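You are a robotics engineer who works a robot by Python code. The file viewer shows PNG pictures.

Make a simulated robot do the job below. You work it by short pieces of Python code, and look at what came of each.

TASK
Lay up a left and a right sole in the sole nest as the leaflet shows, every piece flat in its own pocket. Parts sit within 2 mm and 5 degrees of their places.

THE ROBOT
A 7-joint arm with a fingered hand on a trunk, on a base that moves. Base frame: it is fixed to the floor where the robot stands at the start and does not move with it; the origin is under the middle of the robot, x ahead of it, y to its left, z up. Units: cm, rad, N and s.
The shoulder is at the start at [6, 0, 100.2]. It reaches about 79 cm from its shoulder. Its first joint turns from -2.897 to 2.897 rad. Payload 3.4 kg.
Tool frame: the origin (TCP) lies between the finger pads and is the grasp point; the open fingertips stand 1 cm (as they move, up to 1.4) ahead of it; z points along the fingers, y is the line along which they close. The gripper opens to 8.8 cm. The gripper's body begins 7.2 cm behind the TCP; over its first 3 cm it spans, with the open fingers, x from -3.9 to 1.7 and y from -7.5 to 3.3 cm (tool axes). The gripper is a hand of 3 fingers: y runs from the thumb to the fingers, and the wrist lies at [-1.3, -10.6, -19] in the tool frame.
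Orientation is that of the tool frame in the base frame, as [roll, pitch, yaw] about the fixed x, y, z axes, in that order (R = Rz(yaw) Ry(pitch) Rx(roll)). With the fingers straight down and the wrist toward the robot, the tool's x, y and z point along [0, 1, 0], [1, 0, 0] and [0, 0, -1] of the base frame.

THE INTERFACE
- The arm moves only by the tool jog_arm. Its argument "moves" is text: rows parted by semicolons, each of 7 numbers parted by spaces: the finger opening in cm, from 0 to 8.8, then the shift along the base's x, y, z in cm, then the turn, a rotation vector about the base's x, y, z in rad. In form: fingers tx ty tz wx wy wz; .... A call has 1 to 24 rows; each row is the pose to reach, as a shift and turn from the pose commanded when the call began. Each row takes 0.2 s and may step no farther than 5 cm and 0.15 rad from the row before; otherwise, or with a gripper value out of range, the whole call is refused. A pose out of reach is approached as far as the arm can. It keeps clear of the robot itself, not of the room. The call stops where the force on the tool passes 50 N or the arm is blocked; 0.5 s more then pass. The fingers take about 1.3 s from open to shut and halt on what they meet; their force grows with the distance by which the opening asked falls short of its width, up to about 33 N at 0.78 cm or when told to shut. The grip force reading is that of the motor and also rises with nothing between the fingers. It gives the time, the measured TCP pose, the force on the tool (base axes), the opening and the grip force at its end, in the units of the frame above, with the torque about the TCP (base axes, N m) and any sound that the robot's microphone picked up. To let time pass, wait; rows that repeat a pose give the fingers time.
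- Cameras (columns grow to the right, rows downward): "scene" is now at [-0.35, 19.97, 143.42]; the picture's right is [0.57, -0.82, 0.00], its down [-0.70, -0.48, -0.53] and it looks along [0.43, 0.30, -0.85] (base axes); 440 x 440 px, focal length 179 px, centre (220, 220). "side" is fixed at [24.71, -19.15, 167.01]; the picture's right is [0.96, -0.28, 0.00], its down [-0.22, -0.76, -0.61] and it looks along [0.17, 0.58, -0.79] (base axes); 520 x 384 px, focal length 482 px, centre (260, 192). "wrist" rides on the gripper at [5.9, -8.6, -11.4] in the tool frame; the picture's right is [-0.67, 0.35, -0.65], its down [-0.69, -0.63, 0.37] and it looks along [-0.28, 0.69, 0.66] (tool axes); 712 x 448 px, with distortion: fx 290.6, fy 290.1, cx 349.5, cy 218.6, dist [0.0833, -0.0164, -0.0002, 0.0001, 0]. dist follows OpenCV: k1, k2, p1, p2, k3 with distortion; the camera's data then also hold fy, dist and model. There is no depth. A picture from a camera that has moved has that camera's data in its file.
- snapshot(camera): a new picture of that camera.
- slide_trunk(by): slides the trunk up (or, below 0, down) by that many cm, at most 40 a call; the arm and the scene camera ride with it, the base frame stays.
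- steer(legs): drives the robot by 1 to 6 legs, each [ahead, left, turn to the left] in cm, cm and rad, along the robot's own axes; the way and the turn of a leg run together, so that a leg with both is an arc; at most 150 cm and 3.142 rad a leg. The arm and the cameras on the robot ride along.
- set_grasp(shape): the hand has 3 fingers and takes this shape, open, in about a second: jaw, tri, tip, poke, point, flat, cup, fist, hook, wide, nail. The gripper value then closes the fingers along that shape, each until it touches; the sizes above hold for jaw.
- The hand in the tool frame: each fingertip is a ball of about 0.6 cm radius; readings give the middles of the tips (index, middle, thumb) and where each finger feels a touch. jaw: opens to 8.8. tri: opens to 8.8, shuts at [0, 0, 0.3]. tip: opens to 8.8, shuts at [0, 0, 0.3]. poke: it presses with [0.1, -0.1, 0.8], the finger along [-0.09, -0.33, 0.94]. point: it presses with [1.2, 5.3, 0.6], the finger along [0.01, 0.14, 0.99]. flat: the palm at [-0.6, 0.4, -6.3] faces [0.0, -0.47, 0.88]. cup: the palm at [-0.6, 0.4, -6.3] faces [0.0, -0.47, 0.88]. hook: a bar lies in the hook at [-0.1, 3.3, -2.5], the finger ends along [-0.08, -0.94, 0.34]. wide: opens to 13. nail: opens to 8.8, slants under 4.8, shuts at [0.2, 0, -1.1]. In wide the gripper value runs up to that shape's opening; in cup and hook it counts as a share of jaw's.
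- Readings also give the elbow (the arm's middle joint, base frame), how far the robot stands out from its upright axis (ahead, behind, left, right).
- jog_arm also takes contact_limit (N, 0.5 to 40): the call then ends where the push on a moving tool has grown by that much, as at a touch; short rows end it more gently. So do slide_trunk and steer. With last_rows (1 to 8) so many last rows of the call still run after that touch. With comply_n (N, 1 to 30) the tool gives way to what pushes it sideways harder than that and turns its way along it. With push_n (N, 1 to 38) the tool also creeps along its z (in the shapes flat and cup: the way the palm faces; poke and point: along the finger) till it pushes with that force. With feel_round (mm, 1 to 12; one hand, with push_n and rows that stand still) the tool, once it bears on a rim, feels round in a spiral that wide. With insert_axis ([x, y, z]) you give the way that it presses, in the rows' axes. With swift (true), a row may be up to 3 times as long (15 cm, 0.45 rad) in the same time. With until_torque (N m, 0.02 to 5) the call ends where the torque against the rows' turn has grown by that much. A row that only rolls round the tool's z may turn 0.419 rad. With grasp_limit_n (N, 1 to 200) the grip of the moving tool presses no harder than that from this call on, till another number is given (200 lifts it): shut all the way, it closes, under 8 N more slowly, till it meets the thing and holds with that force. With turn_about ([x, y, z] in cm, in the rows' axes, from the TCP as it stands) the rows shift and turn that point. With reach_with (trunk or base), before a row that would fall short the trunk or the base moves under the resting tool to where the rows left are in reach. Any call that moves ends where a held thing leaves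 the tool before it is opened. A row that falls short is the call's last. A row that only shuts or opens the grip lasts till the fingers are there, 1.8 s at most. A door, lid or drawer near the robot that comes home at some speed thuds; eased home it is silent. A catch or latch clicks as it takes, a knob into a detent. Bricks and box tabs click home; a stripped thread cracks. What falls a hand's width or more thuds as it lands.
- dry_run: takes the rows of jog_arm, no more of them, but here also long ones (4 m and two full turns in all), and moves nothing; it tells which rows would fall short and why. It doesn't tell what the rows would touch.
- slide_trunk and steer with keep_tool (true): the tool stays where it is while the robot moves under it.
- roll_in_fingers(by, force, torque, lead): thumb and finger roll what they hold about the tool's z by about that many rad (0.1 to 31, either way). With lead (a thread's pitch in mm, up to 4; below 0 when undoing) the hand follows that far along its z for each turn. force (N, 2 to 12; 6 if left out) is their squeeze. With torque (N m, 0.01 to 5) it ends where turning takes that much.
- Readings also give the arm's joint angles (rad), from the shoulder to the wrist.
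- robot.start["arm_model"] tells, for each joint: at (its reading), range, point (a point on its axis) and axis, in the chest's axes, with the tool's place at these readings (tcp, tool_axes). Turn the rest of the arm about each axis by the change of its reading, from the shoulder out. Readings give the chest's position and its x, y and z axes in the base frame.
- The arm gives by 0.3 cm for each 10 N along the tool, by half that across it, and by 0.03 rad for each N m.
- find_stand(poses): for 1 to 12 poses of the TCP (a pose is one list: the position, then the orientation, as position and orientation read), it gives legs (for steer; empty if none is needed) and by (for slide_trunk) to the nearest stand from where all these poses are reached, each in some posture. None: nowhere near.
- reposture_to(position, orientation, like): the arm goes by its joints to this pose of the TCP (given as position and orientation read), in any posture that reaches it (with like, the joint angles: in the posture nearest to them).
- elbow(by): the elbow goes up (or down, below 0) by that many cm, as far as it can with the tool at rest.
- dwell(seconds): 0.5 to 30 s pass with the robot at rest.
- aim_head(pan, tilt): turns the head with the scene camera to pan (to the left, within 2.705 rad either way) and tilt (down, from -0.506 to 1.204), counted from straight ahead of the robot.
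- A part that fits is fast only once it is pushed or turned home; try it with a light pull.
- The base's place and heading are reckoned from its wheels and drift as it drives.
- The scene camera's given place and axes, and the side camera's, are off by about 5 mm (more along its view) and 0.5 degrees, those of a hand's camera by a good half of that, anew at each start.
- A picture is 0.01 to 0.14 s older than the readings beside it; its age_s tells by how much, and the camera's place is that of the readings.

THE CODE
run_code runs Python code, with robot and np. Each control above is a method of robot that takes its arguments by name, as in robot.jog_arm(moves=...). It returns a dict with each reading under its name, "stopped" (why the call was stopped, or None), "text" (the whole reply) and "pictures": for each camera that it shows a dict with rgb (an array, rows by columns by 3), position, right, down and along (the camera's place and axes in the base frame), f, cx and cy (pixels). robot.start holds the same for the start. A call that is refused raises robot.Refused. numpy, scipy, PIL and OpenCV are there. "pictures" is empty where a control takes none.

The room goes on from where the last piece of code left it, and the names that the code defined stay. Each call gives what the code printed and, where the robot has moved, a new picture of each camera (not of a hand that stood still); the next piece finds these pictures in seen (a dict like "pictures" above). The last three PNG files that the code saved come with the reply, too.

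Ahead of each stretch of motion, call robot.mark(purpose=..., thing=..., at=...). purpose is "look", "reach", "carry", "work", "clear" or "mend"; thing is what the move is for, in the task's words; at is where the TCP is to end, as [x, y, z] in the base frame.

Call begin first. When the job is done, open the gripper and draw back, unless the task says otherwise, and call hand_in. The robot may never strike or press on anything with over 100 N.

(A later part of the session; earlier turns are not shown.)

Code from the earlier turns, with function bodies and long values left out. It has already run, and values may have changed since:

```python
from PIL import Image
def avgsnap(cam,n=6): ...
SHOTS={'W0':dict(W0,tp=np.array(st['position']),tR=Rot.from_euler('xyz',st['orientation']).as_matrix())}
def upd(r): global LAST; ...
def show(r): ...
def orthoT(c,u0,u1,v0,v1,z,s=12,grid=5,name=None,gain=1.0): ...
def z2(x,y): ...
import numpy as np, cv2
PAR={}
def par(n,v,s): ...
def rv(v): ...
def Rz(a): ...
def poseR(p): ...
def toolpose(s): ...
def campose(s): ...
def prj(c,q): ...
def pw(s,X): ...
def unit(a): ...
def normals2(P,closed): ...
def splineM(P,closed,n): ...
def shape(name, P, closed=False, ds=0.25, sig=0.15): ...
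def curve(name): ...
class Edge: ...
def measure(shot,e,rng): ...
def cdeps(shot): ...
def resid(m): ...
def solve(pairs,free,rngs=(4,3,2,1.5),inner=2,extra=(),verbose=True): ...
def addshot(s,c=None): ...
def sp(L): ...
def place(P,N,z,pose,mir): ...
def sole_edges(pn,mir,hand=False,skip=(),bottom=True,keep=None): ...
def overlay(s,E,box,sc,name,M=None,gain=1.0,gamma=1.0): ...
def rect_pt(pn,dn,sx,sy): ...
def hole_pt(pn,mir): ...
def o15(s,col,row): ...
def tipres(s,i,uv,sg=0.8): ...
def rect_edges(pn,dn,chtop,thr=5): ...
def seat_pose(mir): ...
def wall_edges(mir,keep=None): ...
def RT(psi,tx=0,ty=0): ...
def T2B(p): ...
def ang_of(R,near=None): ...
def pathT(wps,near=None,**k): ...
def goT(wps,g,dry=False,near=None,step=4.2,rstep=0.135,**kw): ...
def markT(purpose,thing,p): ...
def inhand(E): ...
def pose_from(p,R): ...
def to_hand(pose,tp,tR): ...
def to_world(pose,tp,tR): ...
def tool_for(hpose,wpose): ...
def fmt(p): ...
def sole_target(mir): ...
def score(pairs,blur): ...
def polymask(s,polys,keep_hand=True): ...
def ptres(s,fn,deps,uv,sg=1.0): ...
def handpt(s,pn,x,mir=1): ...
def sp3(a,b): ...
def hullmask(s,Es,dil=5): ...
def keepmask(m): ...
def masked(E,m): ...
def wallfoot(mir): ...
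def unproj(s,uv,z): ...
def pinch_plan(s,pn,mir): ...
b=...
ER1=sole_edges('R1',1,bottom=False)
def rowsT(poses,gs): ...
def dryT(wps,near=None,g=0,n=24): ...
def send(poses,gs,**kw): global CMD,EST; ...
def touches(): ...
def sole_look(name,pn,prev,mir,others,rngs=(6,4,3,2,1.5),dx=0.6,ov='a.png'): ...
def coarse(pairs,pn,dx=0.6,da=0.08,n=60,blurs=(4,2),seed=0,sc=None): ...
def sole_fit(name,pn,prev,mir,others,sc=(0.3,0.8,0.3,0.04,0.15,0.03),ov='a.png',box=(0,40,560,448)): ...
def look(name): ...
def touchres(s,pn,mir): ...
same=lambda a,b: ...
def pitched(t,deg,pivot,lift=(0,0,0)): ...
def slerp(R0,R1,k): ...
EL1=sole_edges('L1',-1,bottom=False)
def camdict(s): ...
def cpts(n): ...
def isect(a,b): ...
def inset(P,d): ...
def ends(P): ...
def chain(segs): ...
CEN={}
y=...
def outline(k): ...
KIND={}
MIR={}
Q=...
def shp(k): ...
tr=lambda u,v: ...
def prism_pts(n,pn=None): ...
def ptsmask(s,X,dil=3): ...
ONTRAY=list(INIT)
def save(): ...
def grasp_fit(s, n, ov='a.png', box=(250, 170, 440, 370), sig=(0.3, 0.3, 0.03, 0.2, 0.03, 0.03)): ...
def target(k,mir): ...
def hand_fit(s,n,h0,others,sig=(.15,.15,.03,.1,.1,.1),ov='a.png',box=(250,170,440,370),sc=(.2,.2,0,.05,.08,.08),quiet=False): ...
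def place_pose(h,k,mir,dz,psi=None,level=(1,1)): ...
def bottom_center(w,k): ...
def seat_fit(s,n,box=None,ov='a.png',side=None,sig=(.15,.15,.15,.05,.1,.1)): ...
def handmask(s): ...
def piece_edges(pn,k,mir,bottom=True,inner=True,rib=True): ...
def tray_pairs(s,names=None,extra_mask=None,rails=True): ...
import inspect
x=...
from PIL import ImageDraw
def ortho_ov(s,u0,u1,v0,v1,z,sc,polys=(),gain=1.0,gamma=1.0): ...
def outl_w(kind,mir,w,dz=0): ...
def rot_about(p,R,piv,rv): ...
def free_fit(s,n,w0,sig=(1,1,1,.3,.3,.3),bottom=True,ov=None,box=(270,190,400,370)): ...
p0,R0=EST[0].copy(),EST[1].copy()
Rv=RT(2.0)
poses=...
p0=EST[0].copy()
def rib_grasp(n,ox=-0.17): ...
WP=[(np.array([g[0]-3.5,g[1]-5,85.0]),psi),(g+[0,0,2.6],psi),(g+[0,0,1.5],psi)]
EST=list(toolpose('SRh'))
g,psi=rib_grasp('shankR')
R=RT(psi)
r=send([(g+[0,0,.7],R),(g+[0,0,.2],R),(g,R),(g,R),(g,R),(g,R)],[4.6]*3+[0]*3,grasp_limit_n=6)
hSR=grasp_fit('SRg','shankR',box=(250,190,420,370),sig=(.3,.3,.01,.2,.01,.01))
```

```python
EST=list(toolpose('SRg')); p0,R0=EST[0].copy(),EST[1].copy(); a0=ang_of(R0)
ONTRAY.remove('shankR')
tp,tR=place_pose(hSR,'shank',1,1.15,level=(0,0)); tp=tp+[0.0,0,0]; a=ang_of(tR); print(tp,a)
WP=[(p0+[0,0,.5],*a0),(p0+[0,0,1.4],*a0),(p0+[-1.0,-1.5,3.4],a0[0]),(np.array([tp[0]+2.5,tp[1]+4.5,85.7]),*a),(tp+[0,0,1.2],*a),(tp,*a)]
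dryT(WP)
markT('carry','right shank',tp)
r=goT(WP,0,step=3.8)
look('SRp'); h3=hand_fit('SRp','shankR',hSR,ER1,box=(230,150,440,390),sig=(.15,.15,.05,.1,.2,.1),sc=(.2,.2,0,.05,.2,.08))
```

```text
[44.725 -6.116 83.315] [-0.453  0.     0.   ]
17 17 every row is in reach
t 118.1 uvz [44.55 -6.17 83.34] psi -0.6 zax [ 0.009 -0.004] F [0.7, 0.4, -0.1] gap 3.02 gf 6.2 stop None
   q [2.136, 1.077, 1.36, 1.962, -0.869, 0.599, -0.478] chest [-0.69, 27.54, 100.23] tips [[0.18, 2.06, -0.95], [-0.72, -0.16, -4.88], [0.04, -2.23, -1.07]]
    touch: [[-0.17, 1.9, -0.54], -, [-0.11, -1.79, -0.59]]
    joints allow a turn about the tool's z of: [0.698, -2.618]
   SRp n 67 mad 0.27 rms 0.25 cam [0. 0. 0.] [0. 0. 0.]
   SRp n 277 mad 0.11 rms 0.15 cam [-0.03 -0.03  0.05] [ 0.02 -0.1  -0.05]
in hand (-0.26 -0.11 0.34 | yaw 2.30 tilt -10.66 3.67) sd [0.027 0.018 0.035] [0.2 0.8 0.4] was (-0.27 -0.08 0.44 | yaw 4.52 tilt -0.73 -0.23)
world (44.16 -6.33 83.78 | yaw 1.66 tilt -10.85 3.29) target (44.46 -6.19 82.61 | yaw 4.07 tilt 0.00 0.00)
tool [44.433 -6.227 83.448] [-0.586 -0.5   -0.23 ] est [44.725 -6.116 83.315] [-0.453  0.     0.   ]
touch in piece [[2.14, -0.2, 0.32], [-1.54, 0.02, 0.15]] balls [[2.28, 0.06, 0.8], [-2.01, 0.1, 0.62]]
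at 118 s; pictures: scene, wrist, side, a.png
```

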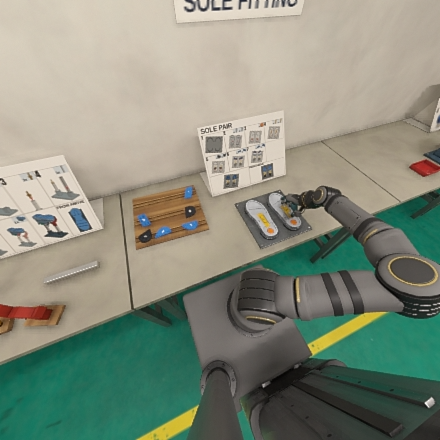

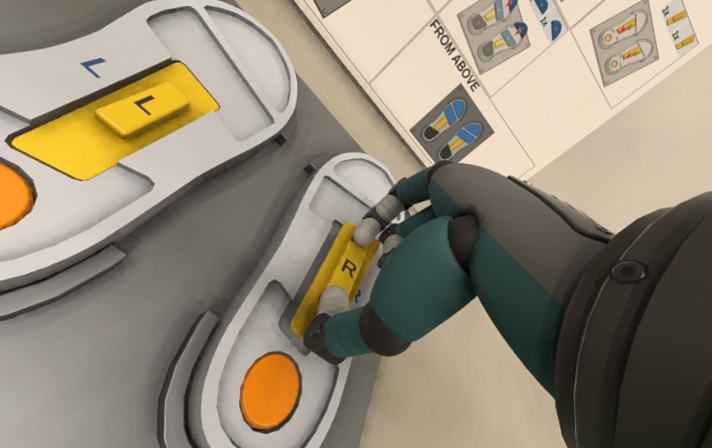

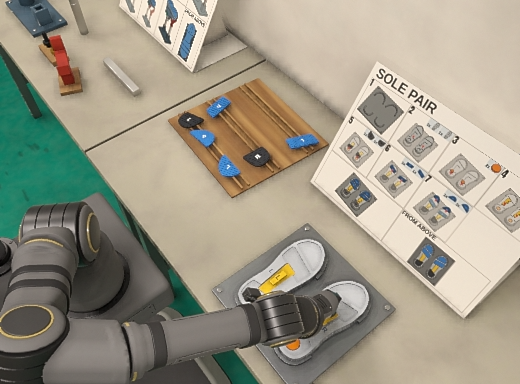

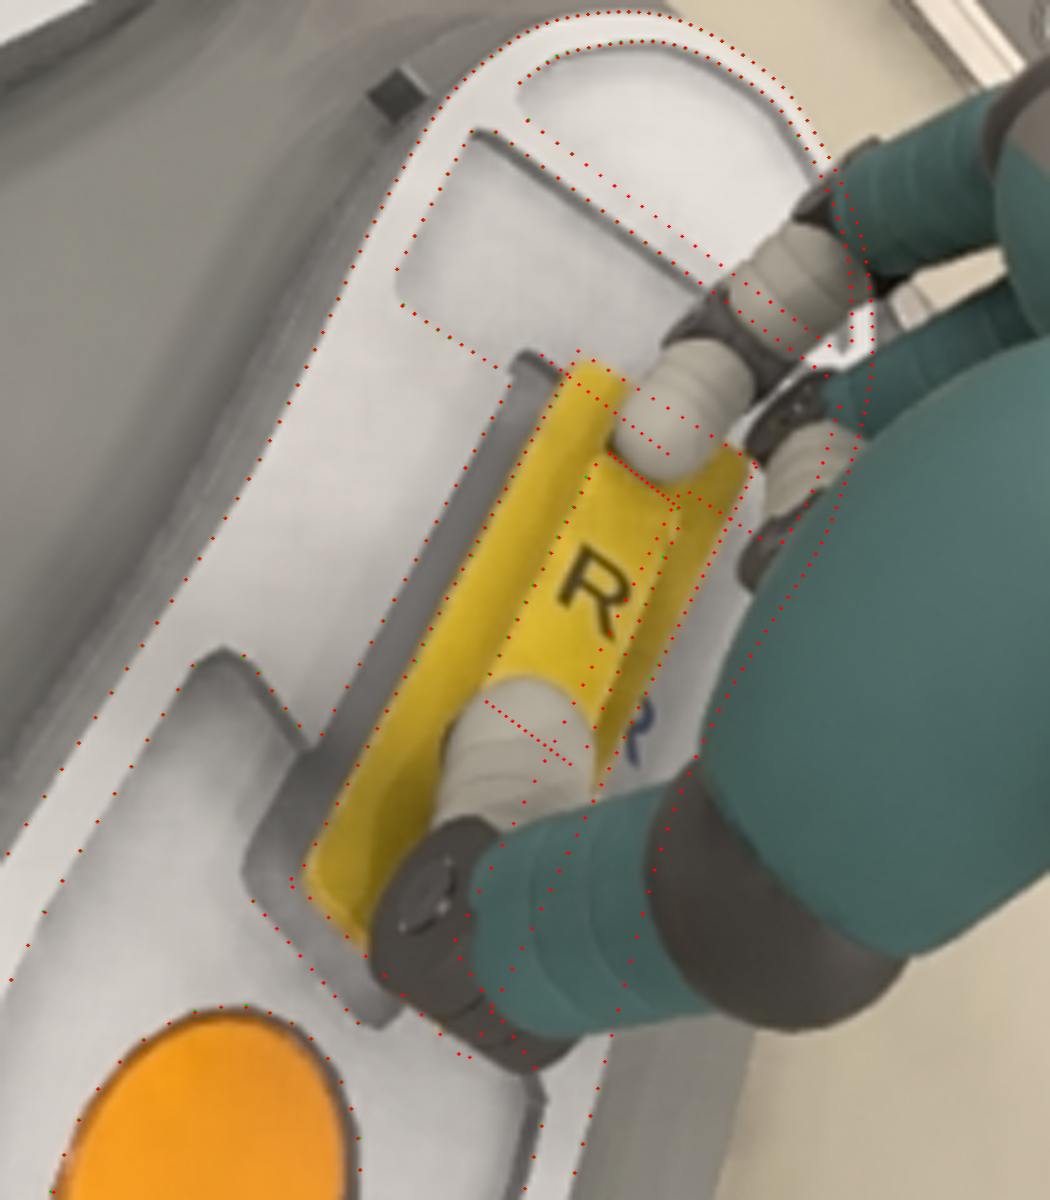

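```python
cs=PAR['cam_SRp'].copy()
solve([('SRp',e) for e in EL1 if not e.name.endswith(('s3','s4','s1','s2'))],['cam_SRp'],rngs=(4,3,2,1.5))
seat_fit('SRp','shankL',ov='a.png')
Ot=outl_w('shank',-1,target('shank',-1))
Image.fromarray(np.hstack([ortho_ov('SRp',39.3,49.3,2.8,7.2,82.61,100,[(Ot,'red')]),ortho_ov('SRp',39.3,49.3,2.8,7.2,82.61,100,[])])).save('b.png')
PAR['cam_SRp'][:]=cs
```

```text
SRp n 285 mad 0.10 rms 0.16 cam [-0.04  0.02  0.06] [-0.09 -0.12 -0.23]
   SRp n 112 mad 0.20 rms 0.31 cam [-0.04  0.02  0.06] [-0.09 -0.12 -0.23]
shankL off target (0.25 0.11 -0.47 | yaw -0.55 tilt 0.33 -1.67) sd [0.017 0.012 0.029] [0.1 0.4 0.2]
at 118 s; pictures: a.png, b.png
```

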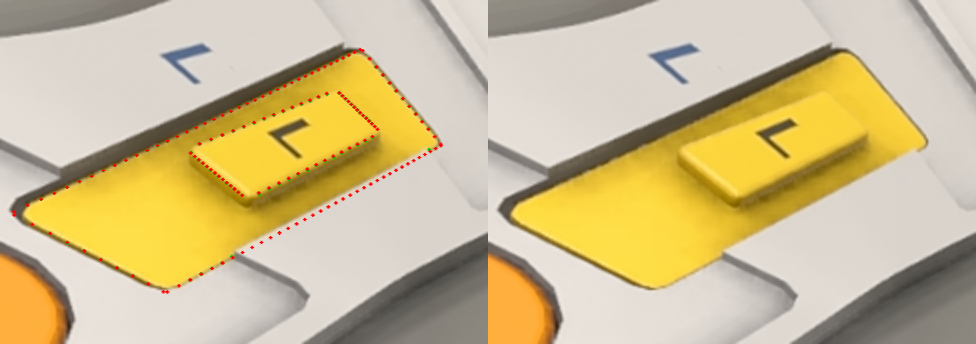

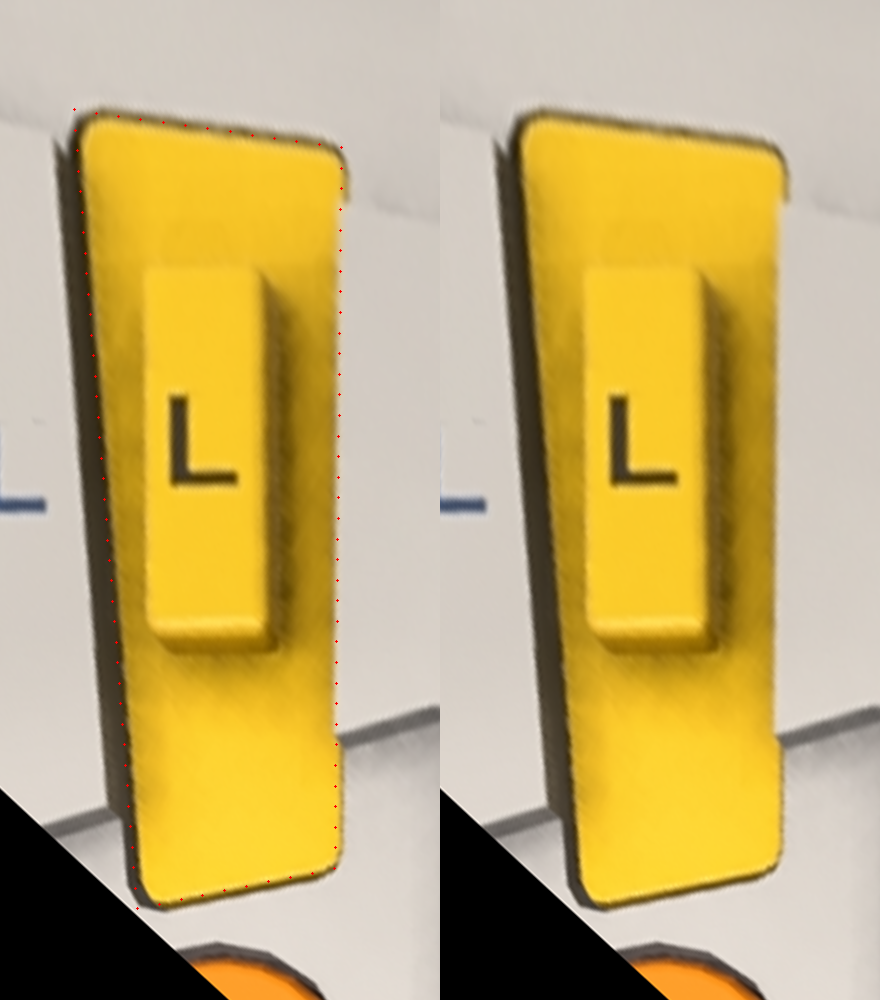

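```python
EST=list(toolpose('SRp')); p0,R0=EST[0].copy(),EST[1].copy()
w=free_fit('SRp','shankR',to_world(h3,p0,R0)); h3=to_hand(w,p0,R0); print(fmt(h3))
t=target('shank',1); t[2]+=0.62; t[4]=np.radians(-1.0); t[5]=np.radians(-0.5); t[0]-=0.03
tp,tR=tool_for(h3,t); print(tp,ang_of(tR))
poses=[(p0+(tp-p0)*np.array([fl,fl,fz]),slerp(R0,tR,fr)) for fl,fz,fr in [(0.5,0.2,0.5),(1,0.6,1),(1,1,1)]]
print(robot.dry_run(moves=rowsT(poses,[0]*3))['text'])
markT('carry','right shank',tp)
r=send(poses,0); show(r)
look('SRq'); h4=hand_fit('SRq','shankR',h3,ER1,box=(230,150,440,390),sig=(.2,.2,.2,.1,.2,.1))
```

```text
SRp n 68 mad 0.18 rms 0.19 cam [-0.03 -0.03  0.05] [ 0.02 -0.1  -0.05]
SRp (44.26 -6.40 83.65 | yaw 2.01 tilt -12.13 2.30) sd [0.04 0.03 0.05] [0.2 0.8 0.5]
(-0.17 -0.17 0.21 | yaw 2.65 tilt -11.92 2.67)
[44.606 -5.982 83.068] [ 1.486 -3.146 10.909]
every row is in reach
fingertips at the last pose, as now bent (base frame): [[45.6, 12.2, 84.1], [44.0, 9.7, 87.6], [41.6, 10.3, 84.0]]
t 119.1 uvz [44.7  -5.93 83.04] psi 1.3 zax [0.048 0.197] F [0.0, 0.7, 0.0] gap 3.02 gf 6.1 stop None
   q [2.11, 1.262, 1.381, 1.806, -0.735, 0.785, -0.613] chest [-0.69, 27.53, 100.23] tips [[0.18, 2.06, -0.95], [-0.72, -0.16, -4.88], [0.04, -2.23, -1.07]]
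    touch: [[-0.21, 1.77, -0.45], -, [-0.11, -1.86, -0.63]]
    joints allow a turn about the tool's z of: [4.014, -1.92]
   SRq n 68 mad 0.12 rms 0.14 cam [0. 0. 0.] [0. 0. 0.]
   SRq n 243 mad 0.12 rms 0.16 cam [0.09 0.05 0.  ] [ 0.04 -0.07 -0.08]
in hand (-0.18 -0.18 0.21 | yaw 2.66 tilt -11.97 2.77) sd [0.032 0.022 0.044] [0.2 0.8 0.5] was (-0.17 -0.17 0.21 | yaw 2.65 tilt -11.92 2.67)
world (44.57 -6.17 83.23 | yaw 4.10 tilt -0.65 -0.39) target (44.46 -6.19 82.61 | yaw 4.07 tilt 0.00 0.00)
tool [44.754 -5.949 83.063] [ 1.497 -3.147 11.302] est [44.606 -5.982 83.068] [ 1.486 -3.146 10.909]
touch in piece [[1.93, -0.18, 0.32], [-1.7, 0.06, 0.34]] balls [[2.2, 0.08, 0.9], [-2.09, 0.14, 0.79]]
at 119 s; pictures: scene, wrist, side, a.png
```

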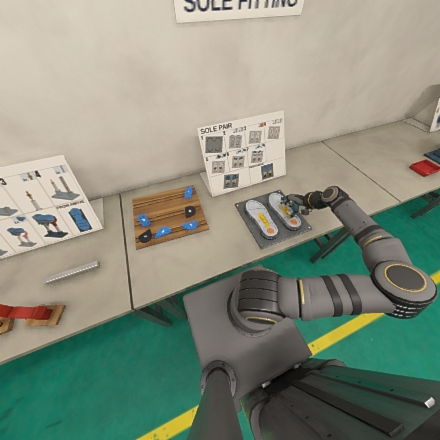

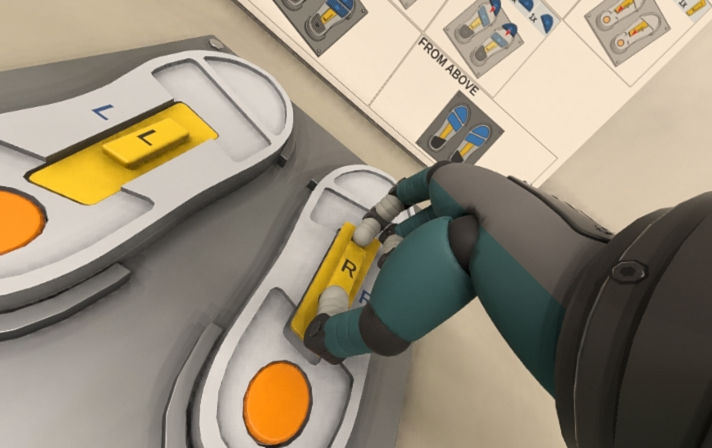

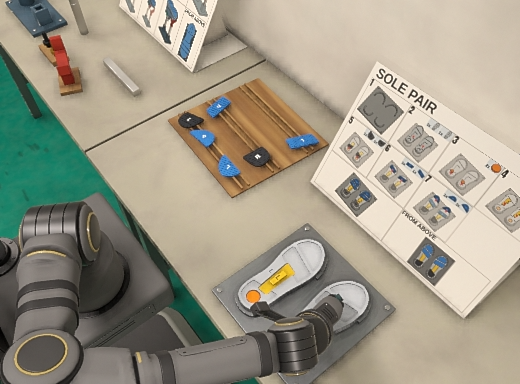

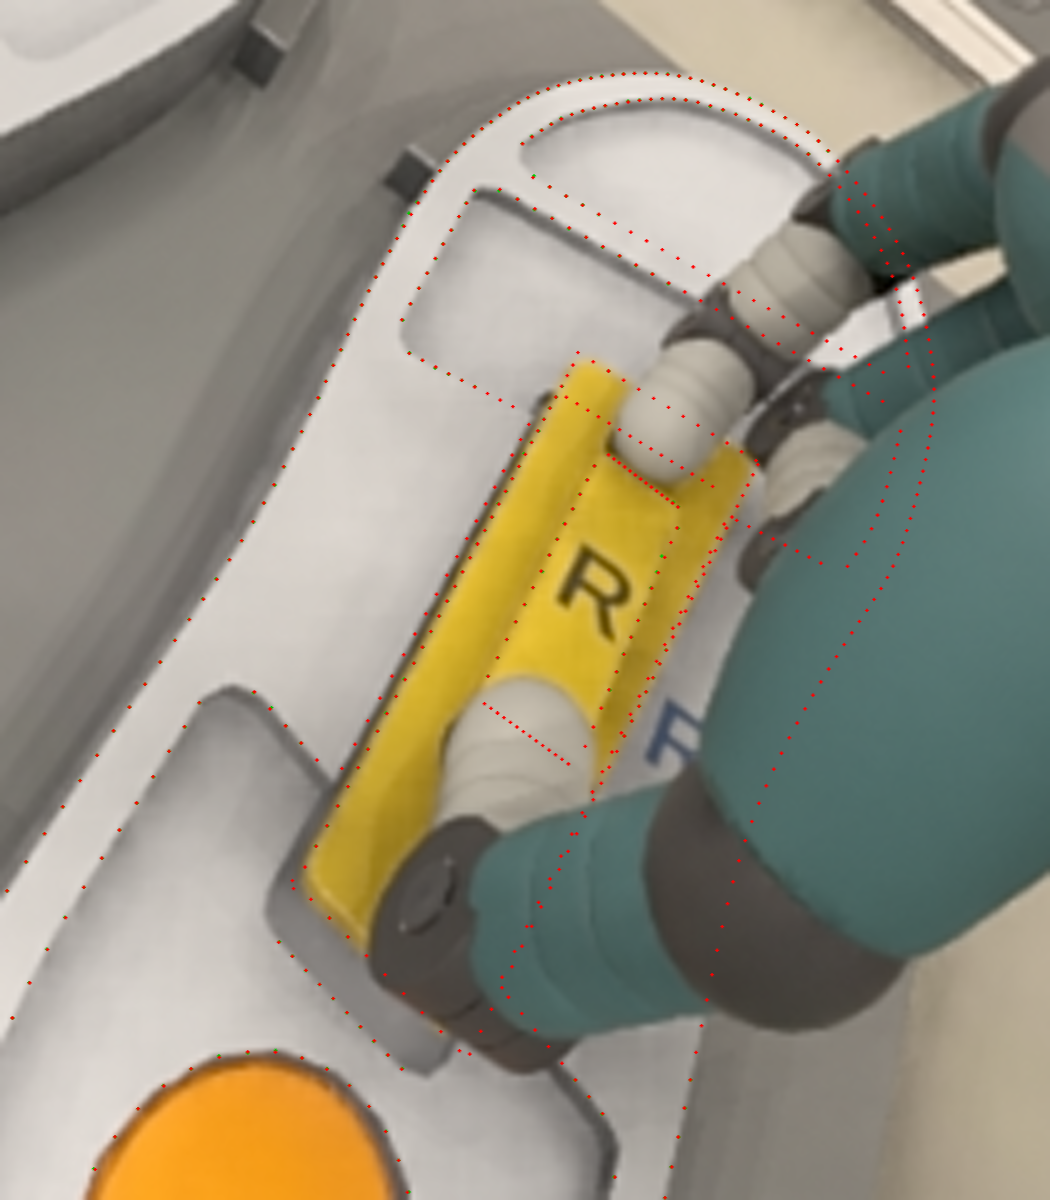

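```python
EST=list(toolpose('SRq')); p0,R0=EST[0].copy(),EST[1].copy()
d=np.array([-0.15,-0.03,-0.62])
poses=[(p0+[d[0],d[1],-0.1],R0),(p0+[d[0],d[1],-0.38],R0),(p0+d,R0)]
markT('carry','right shank',poses[-1][0])
r=send(poses,0,contact_limit=3.5); show(r)
look('SRr'); h5=hand_fit('SRr','shankR',h4,ER1,box=(230,150,440,390),sig=(.2,.2,.2,.1,.2,.1))
```

```text
t 120.5 uvz [44.69 -5.89 82.35] psi 1.3 zax [0.047 0.196] F [0.8, 0.3, -0.8] gap 3.02 gf 6.1 stop None
   q [2.11, 1.269, 1.367, 1.808, -0.742, 0.773, -0.621] chest [-0.69, 27.53, 100.23] tips [[0.18, 2.06, -0.95], [-0.72, -0.16, -4.88], [0.04, -2.23, -1.07]]
    touch: [[-0.18, 1.79, -0.47], -, [-0.18, -1.84, -0.59]]
    joints allow a turn about the tool's z of: [4.014, -2.269]
   SRr n 67 mad 0.17 rms 0.19 cam [0. 0. 0.] [0. 0. 0.]
   SRr n 237 mad 0.13 rms 0.17 cam [-0.07 -0.01  0.04] [ 0.02 -0.09 -0.08]
in hand (-0.05 -0.25 0.09 | yaw 2.68 tilt -11.70 2.36) sd [0.037 0.026 0.052] [0.2 0.9 0.6] was (-0.18 -0.18 0.21 | yaw 2.66 tilt -11.97 2.77)
world (44.56 -6.27 82.42 | yaw 4.06 tilt -0.48 -0.75) target (44.46 -6.19 82.61 | yaw 4.07 tilt 0.00 0.00)
tool [44.608 -5.999 82.381] [ 1.463 -3.102 11.202] est [44.604 -5.979 82.443] [ 1.497 -3.147 11.302]
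touch in piece [[1.82, -0.1, 0.46], [-1.81, 0.06, 0.43]] balls [[2.08, 0.14, 1.01], [-2.21, 0.2, 0.93]]
at 121 s; pictures: scene, wrist, side, a.png
```

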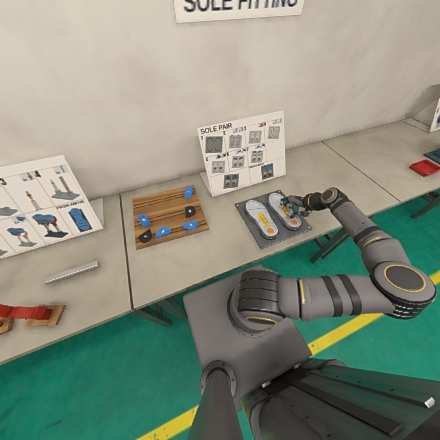

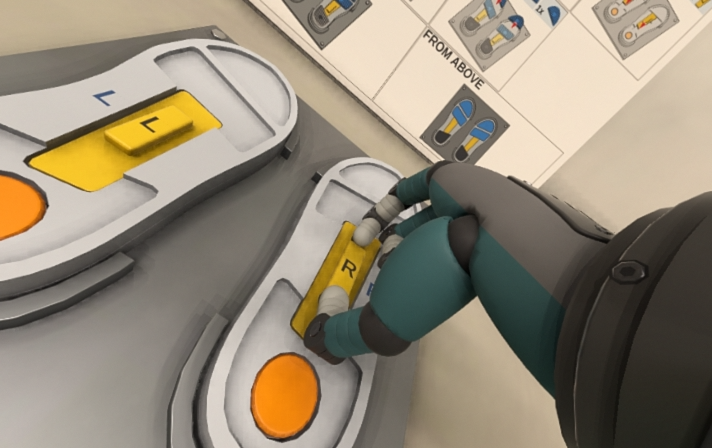

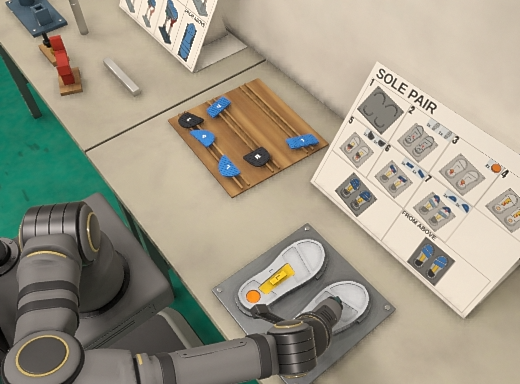

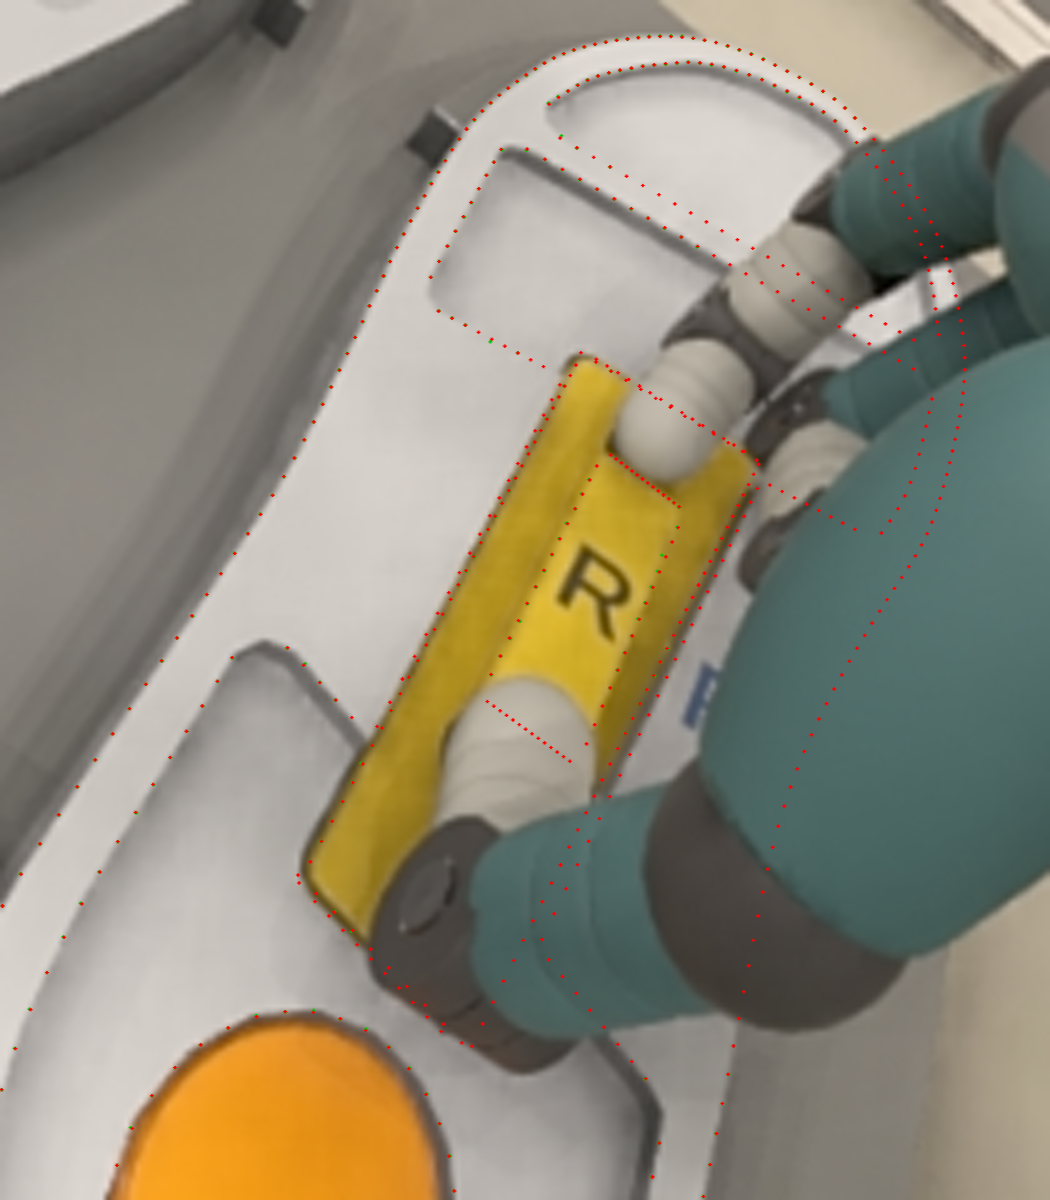

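```python
import matplotlib
matplotlib.use('Agg')
import matplotlib.pyplot as plt
fig,ax=plt.subplots(1,1,figsize=(14,6))
for k,c in [('heel','k'),('fore','b'),('toe','c'),('shank','y')]:
    o=np.vstack([a for a,b in outline(k)])+CEN[k]; ax.plot(o[:,0],o[:,1],c+'.-',ms=2); ax.plot(*CEN[k],c+'+')
for n in ['out','hp','hf1','hf2','f1','f2','f3','f4','f5','t1','t2']:
    c=curve(n)[0]; ax.plot(c[:,0],c[:,1],'r-',lw=0.5)
x,y,a,b,h,an=PAR['rib']; Q=np.array([[a,b],[-a,b],[-a,-b],[a,-b],[a,b]])@np.array([[np.cos(an),np.sin(an)],[-np.sin(an),np.cos(an)]])+[x,y]+CEN['shank']; ax.plot(Q[:,0],Q[:,1],'y')
ax.set_aspect('equal'); ax.grid(); ax.set_xticks(range(-10,11)); fig.savefig('a.png',dpi=100,bbox_inches='tight')
print(PAR['bev_heel'],PAR['bev_fore'],PAR['bev_toe'],PAR['T_heel'],PAR['T_fore'],PAR['T_toe'])
for n in ONTRAY: print(n,fmt(PAR[n]))
print(PAR['rails'],PAR['tray'],PAR['trayD'])
snap=robot.snapshot(camera='side')
```

```text
Traceback (most recent call last):
  File "code87", line 1, in <module>
    import matplotlib
ModuleNotFoundError: No module named 'matplotlib'
at 121 s; pictures: none, as the robot has not moved
```

```python
sc=60; I=Image.new('RGB',(22*sc,10*sc),'white'); D=ImageDraw.Draw(I)
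T=lambda P:[((q[0]+11)*sc,(5-q[1])*sc) for q in P]
for x in range(-11,12): D.line(T([(x,-5),(x,5)]),fill=(225,225,225)); D.text(T([(x,-4.7)])[0],str(x),fill='black')
for y in range(-5,6): D.line(T([(-11,y),(11,y)]),fill=(225,225,225)); D.text(T([(-10.9,y)])[0],str(y),fill='black')
for k,c in [('heel','black'),('fore','blue'),('toe','teal'),('shank','orange')]:
    o=np.vstack([a for a,b in outline(k)])+CEN[k]; D.line(T(o),fill=c,width=2); D.text(T([CEN[k]])[0],'+',fill=c)
for n in ['out','hp','hf1','hf2','f1','f2','f3','f4','f5','t1','t2']:
    D.line(T(curve(n)[0]),fill='red')
x,y,a,b,h,an=PAR['rib']; Q=np.array([[a,b],[-a,b],[-a,-b],[a,-b],[a,b]])@np.array([[np.cos(an),np.sin(an)],[-np.sin(an),np.cos(an)]])+[x,y]+CEN['shank']; D.line(T(Q),fill='orange')
I.save('a.png')
print(PAR['bev_heel'],PAR['bev_fore'],PAR['bev_toe'],PAR['T_heel'],PAR['T_fore'],PAR['T_toe'])
for n in ONTRAY: print(n,fmt(PAR[n]))
print(PAR['rails'],PAR['tray'],PAR['trayD'])
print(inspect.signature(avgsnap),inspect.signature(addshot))
Image.fromarray(np.array(orthoT(camdict('S9'),48,78,24,60,81.8,s=28,grid=5,name=None))).save('b.png')
```

```text
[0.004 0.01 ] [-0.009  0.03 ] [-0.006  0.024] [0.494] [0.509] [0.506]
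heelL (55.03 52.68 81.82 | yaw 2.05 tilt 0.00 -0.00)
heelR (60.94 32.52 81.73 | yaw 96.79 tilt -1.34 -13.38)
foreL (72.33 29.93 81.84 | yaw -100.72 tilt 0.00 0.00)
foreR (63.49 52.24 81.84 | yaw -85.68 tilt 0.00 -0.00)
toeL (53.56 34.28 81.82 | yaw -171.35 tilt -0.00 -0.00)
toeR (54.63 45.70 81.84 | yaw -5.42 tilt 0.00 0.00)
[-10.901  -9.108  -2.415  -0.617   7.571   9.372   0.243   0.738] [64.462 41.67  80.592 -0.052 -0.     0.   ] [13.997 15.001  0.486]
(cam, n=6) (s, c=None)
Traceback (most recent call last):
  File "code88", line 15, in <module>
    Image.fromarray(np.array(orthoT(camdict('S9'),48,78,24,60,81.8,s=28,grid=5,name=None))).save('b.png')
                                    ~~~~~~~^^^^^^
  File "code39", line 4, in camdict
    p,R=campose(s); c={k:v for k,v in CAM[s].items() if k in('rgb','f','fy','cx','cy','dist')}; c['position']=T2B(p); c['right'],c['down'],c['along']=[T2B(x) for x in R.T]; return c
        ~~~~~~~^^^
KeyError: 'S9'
at 121 s; pictures: a.png
```

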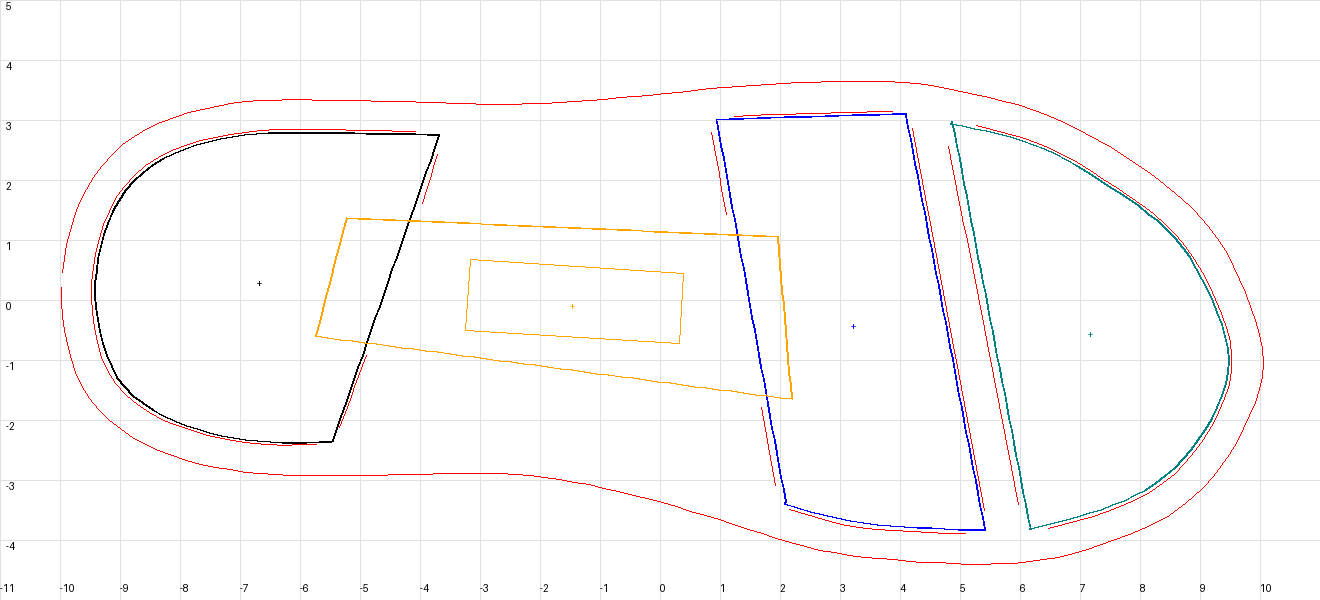

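```python
for s in SHOTS:
    if 'tips' in SHOTS[s] and SHOTS[s]['tips'] is not None:
        print(s,np.array(SHOTS[s]['tips']).round(2).tolist(), np.array(SHOTS[s].get('touch',[])).round(2).tolist())
print(fmt(PAR['heelR_0']),fmt(PAR['toeL_0']))
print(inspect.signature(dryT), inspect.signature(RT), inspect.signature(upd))
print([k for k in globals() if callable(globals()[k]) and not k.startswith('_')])
```

```text
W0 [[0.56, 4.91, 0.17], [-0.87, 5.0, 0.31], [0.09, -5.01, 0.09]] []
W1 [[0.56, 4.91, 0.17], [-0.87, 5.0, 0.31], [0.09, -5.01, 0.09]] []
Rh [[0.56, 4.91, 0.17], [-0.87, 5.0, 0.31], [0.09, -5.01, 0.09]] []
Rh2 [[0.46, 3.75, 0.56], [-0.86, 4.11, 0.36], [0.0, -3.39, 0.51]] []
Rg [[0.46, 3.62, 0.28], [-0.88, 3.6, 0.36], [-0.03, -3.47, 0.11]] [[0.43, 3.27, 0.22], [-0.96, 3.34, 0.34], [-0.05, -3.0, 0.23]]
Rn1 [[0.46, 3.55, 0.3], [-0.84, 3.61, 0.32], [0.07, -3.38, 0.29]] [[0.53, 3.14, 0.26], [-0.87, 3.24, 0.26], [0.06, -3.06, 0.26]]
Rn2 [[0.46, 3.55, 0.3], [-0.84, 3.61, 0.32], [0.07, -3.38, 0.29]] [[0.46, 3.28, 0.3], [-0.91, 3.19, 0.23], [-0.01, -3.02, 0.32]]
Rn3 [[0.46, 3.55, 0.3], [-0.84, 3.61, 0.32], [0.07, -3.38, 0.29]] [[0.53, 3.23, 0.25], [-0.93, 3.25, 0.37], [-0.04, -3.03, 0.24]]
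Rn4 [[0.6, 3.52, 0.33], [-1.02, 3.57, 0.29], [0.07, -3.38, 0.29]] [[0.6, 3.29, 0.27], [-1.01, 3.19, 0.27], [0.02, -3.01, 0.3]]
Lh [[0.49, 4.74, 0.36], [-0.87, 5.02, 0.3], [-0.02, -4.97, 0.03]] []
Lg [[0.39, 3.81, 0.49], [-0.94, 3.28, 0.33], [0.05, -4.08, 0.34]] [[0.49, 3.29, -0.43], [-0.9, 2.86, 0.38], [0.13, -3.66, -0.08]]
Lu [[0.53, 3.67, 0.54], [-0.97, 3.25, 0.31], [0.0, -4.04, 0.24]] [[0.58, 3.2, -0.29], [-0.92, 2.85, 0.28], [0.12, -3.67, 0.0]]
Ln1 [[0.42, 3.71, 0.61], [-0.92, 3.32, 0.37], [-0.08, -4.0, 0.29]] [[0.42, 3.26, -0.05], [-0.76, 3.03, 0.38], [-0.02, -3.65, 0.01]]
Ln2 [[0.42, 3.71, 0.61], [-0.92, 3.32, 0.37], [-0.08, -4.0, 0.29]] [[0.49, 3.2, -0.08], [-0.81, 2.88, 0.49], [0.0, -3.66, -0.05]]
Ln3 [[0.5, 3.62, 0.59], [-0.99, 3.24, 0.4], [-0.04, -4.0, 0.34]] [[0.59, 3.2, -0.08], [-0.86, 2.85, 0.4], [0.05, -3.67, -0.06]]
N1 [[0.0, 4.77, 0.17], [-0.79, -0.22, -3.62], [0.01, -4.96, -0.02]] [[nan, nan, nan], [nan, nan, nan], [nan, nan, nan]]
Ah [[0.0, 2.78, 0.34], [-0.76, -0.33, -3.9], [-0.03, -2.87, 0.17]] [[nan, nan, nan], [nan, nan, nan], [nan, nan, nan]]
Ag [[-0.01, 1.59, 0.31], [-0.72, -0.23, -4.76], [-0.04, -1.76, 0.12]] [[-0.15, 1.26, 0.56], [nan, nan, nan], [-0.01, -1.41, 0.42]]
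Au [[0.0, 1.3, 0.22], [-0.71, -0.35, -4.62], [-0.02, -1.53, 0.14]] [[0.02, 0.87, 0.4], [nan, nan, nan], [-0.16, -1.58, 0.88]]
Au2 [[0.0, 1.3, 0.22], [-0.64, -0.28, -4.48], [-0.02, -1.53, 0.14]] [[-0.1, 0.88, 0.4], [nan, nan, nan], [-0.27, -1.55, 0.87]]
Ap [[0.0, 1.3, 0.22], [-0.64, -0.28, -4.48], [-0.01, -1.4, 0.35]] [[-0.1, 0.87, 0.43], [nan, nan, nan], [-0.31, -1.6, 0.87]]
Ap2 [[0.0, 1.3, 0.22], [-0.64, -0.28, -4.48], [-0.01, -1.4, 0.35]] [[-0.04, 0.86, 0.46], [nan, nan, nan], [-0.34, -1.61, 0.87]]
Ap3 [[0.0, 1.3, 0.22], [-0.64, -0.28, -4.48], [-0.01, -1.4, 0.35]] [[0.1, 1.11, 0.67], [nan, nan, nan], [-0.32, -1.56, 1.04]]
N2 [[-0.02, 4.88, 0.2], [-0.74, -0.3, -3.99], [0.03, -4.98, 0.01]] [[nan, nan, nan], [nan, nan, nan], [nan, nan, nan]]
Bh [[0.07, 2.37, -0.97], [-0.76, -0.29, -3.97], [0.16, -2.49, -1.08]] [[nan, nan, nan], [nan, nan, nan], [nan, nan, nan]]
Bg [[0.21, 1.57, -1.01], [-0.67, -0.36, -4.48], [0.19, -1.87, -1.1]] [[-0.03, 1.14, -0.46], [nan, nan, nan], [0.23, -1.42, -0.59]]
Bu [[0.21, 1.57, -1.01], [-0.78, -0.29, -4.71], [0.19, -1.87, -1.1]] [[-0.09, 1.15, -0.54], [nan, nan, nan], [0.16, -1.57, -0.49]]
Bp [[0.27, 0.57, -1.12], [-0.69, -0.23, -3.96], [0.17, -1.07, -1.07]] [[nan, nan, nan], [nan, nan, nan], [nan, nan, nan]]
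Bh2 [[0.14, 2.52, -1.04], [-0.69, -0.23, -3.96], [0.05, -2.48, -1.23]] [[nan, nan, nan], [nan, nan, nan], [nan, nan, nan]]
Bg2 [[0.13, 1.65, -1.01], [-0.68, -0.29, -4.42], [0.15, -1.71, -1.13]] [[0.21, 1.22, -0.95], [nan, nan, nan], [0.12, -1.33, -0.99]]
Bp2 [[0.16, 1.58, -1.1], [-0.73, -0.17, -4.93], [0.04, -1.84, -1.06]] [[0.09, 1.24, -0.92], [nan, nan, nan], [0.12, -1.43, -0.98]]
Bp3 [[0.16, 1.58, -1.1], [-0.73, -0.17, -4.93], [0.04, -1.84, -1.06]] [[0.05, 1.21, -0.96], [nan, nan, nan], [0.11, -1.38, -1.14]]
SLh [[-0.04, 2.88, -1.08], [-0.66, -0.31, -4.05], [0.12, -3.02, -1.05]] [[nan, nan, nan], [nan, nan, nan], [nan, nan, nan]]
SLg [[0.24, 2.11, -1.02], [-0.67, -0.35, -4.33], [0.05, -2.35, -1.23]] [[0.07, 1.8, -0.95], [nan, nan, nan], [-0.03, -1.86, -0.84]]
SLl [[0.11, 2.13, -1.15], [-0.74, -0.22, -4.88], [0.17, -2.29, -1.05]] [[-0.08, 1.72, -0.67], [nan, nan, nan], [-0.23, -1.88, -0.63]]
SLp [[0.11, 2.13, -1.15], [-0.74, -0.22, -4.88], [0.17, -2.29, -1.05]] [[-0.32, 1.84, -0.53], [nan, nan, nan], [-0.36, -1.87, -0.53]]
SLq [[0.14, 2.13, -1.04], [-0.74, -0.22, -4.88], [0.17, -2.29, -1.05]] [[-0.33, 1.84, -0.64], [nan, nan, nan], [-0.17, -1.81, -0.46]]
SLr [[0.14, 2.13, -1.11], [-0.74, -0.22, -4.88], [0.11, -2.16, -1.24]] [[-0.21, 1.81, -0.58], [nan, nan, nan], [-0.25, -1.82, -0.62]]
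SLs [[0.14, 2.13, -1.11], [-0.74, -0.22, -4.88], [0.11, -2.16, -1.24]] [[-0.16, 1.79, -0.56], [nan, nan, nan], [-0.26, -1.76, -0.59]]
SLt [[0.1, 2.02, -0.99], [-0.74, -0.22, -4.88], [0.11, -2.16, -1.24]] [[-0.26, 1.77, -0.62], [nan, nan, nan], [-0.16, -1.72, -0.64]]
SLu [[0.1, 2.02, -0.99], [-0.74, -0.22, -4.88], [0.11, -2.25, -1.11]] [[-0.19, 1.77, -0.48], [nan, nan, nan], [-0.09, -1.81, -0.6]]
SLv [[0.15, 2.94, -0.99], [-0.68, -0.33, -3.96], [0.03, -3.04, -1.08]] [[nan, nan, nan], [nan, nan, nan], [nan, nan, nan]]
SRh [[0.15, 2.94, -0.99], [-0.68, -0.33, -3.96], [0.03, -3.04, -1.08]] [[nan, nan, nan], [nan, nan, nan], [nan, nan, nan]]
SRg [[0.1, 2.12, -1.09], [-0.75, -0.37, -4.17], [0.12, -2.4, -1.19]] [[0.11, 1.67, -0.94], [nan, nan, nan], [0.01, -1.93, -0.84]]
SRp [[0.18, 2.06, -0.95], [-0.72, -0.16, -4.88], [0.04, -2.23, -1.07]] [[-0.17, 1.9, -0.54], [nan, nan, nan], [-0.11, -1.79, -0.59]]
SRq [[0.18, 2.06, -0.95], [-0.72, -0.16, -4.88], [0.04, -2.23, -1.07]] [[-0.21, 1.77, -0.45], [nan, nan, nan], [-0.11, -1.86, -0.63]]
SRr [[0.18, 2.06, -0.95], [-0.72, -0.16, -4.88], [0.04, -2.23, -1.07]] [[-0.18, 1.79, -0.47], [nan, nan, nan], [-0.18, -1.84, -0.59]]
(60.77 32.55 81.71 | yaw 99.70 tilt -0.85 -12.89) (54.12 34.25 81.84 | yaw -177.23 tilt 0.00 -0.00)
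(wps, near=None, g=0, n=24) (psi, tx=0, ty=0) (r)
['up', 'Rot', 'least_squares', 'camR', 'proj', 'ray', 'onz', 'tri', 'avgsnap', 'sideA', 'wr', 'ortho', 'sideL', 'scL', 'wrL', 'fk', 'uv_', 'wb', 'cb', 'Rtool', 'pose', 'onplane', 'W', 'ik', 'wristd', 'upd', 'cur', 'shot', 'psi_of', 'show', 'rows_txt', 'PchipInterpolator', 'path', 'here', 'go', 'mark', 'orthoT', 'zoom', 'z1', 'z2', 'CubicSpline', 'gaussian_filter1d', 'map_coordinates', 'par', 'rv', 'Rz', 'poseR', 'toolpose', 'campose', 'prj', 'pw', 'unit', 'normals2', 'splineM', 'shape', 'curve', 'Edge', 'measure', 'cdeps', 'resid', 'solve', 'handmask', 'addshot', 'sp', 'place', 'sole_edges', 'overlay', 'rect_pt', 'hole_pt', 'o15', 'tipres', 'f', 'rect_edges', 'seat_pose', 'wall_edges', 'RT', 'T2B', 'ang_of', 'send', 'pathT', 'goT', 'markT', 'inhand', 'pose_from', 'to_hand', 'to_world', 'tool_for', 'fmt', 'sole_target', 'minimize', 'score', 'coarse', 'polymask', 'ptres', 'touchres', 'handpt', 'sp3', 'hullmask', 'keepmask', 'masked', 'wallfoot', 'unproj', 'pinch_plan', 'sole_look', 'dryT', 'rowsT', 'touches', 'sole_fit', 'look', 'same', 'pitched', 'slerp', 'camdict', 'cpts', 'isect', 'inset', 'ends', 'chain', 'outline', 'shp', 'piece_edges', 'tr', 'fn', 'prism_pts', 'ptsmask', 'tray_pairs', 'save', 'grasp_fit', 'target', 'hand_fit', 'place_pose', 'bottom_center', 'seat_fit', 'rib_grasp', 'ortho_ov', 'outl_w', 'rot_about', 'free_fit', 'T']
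at 121 s; pictures: none, as the robot has not moved
```

```python
def tread_grasp(n,ang,off_t=0.0,c=0.03,P=None,verbose=True):
    # pinch along direction ang (deg, R-piece frame), thumb line passes off_t beside the centroid
    k=KIND[n]; m=MIR[n]; P=PAR[n] if P is None else P
    o=np.vstack([a for a,b in outline(k)])*[1,m]; a=np.radians(ang*m); nn=np.array([np.cos(a),np.sin(a)]); tt=np.array([-nn[1],nn[0]])
    Y=o@nn; X=o@tt-off_t   # X: tool x (left of pinch direction)
    def edge(x,sg):
        s=np.where((X[:-1]-x)*(X[1:]-x)<=0)[0]; ys=[Y[i]+(Y[i+1]-Y[i])*(x-X[i])/(X[i+1]-X[i]+1e-12) for i in s]; return max(ys) if sg>0 else min(ys)
    yi,ym,yt=edge(0.5,1),edge(-0.9,1),edge(0,-1); mid=((yi+ym)/2+yt)/2
    sl=lambda x,sg:np.degrees(np.arctan((edge(x+.15,sg)-edge(x-.15,sg))/.3))
    if verbose: print('index',round(yi,2),'middle',round(ym,2),'thumb',round(yt,2),'width',round((yi+ym)/2-yt,2),'slopes',np.round([sl(.5,1),sl(-.9,1),sl(0,-1)],1))
    Rp=poseR(P); loc=np.r_[mid*nn+off_t*tt,0.25+c]
    y=Rp@np.r_[nn,0]; z=-Rp[:,2]; R=np.c_[np.cross(y,z),y,z]
    return P[:3]+Rp@loc,R
for off in (-0.2,0,0.2,0.4): print(off,end=' '); tread_grasp('heelL',-19.1,off)
for off in (-0.2,0,0.2,0.4): print(off,end=' '); tread_grasp('heelR',-19.1,off)
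g,R=tread_grasp('heelL',-19.1,0.15); print(g,ang_of(R))
EST=list(toolpose('SRr')); p0,R0=EST[0].copy(),EST[1].copy(); a0=ang_of(R0); a=ang_of(R)
WP=[(p0+[0,0,1.3],*a0),(p0+[0.5,2.0,3.8],a0[0]+1,a0[1]*.7,a0[2]*.7),(np.array([g[0]-1.2,g[1]-7,86.3]),*a),(g+[0,0,2.6],*a)]
dryT(WP)
```

```text
-0.2 index 2.11 middle 2.11 thumb -2.62 width 4.73 slopes [-0.1 -0.1 -5.6]
0 index 2.11 middle 2.11 thumb -2.63 width 4.74 slopes [-0.1 -0.1 -1.1]
0.2 index 2.11 middle 2.11 thumb -2.63 width 4.74 slopes [-0.1 -0.1  2.3]
0.4 index 2.11 middle 2.11 thumb -2.61 width 4.72 slopes [-0.1 -0.1  5.3]
-0.2 index 2.11 middle 2.11 thumb -2.63 width 4.74 slopes [ 0.1  0.1 -2.3]
0 index 2.11 middle 2.11 thumb -2.63 width 4.74 slopes [0.1 0.1 1.1]
0.2 index 2.11 middle 2.11 thumb -2.62 width 4.73 slopes [0.1 0.1 5.6]
0.4 index 2.11 middle 2.11 thumb -2.59 width 4.7 slopes [ 0.1  0.1 11.2]
index 2.11 middle 2.11 thumb -2.63 width 4.74 slopes [-0.1 -0.1  1.8]
[54.736 52.722 82.103] [21.154 -0.001  0.001]
16 16 every row is in reach
at 121 s; pictures: scene, wrist, side
```

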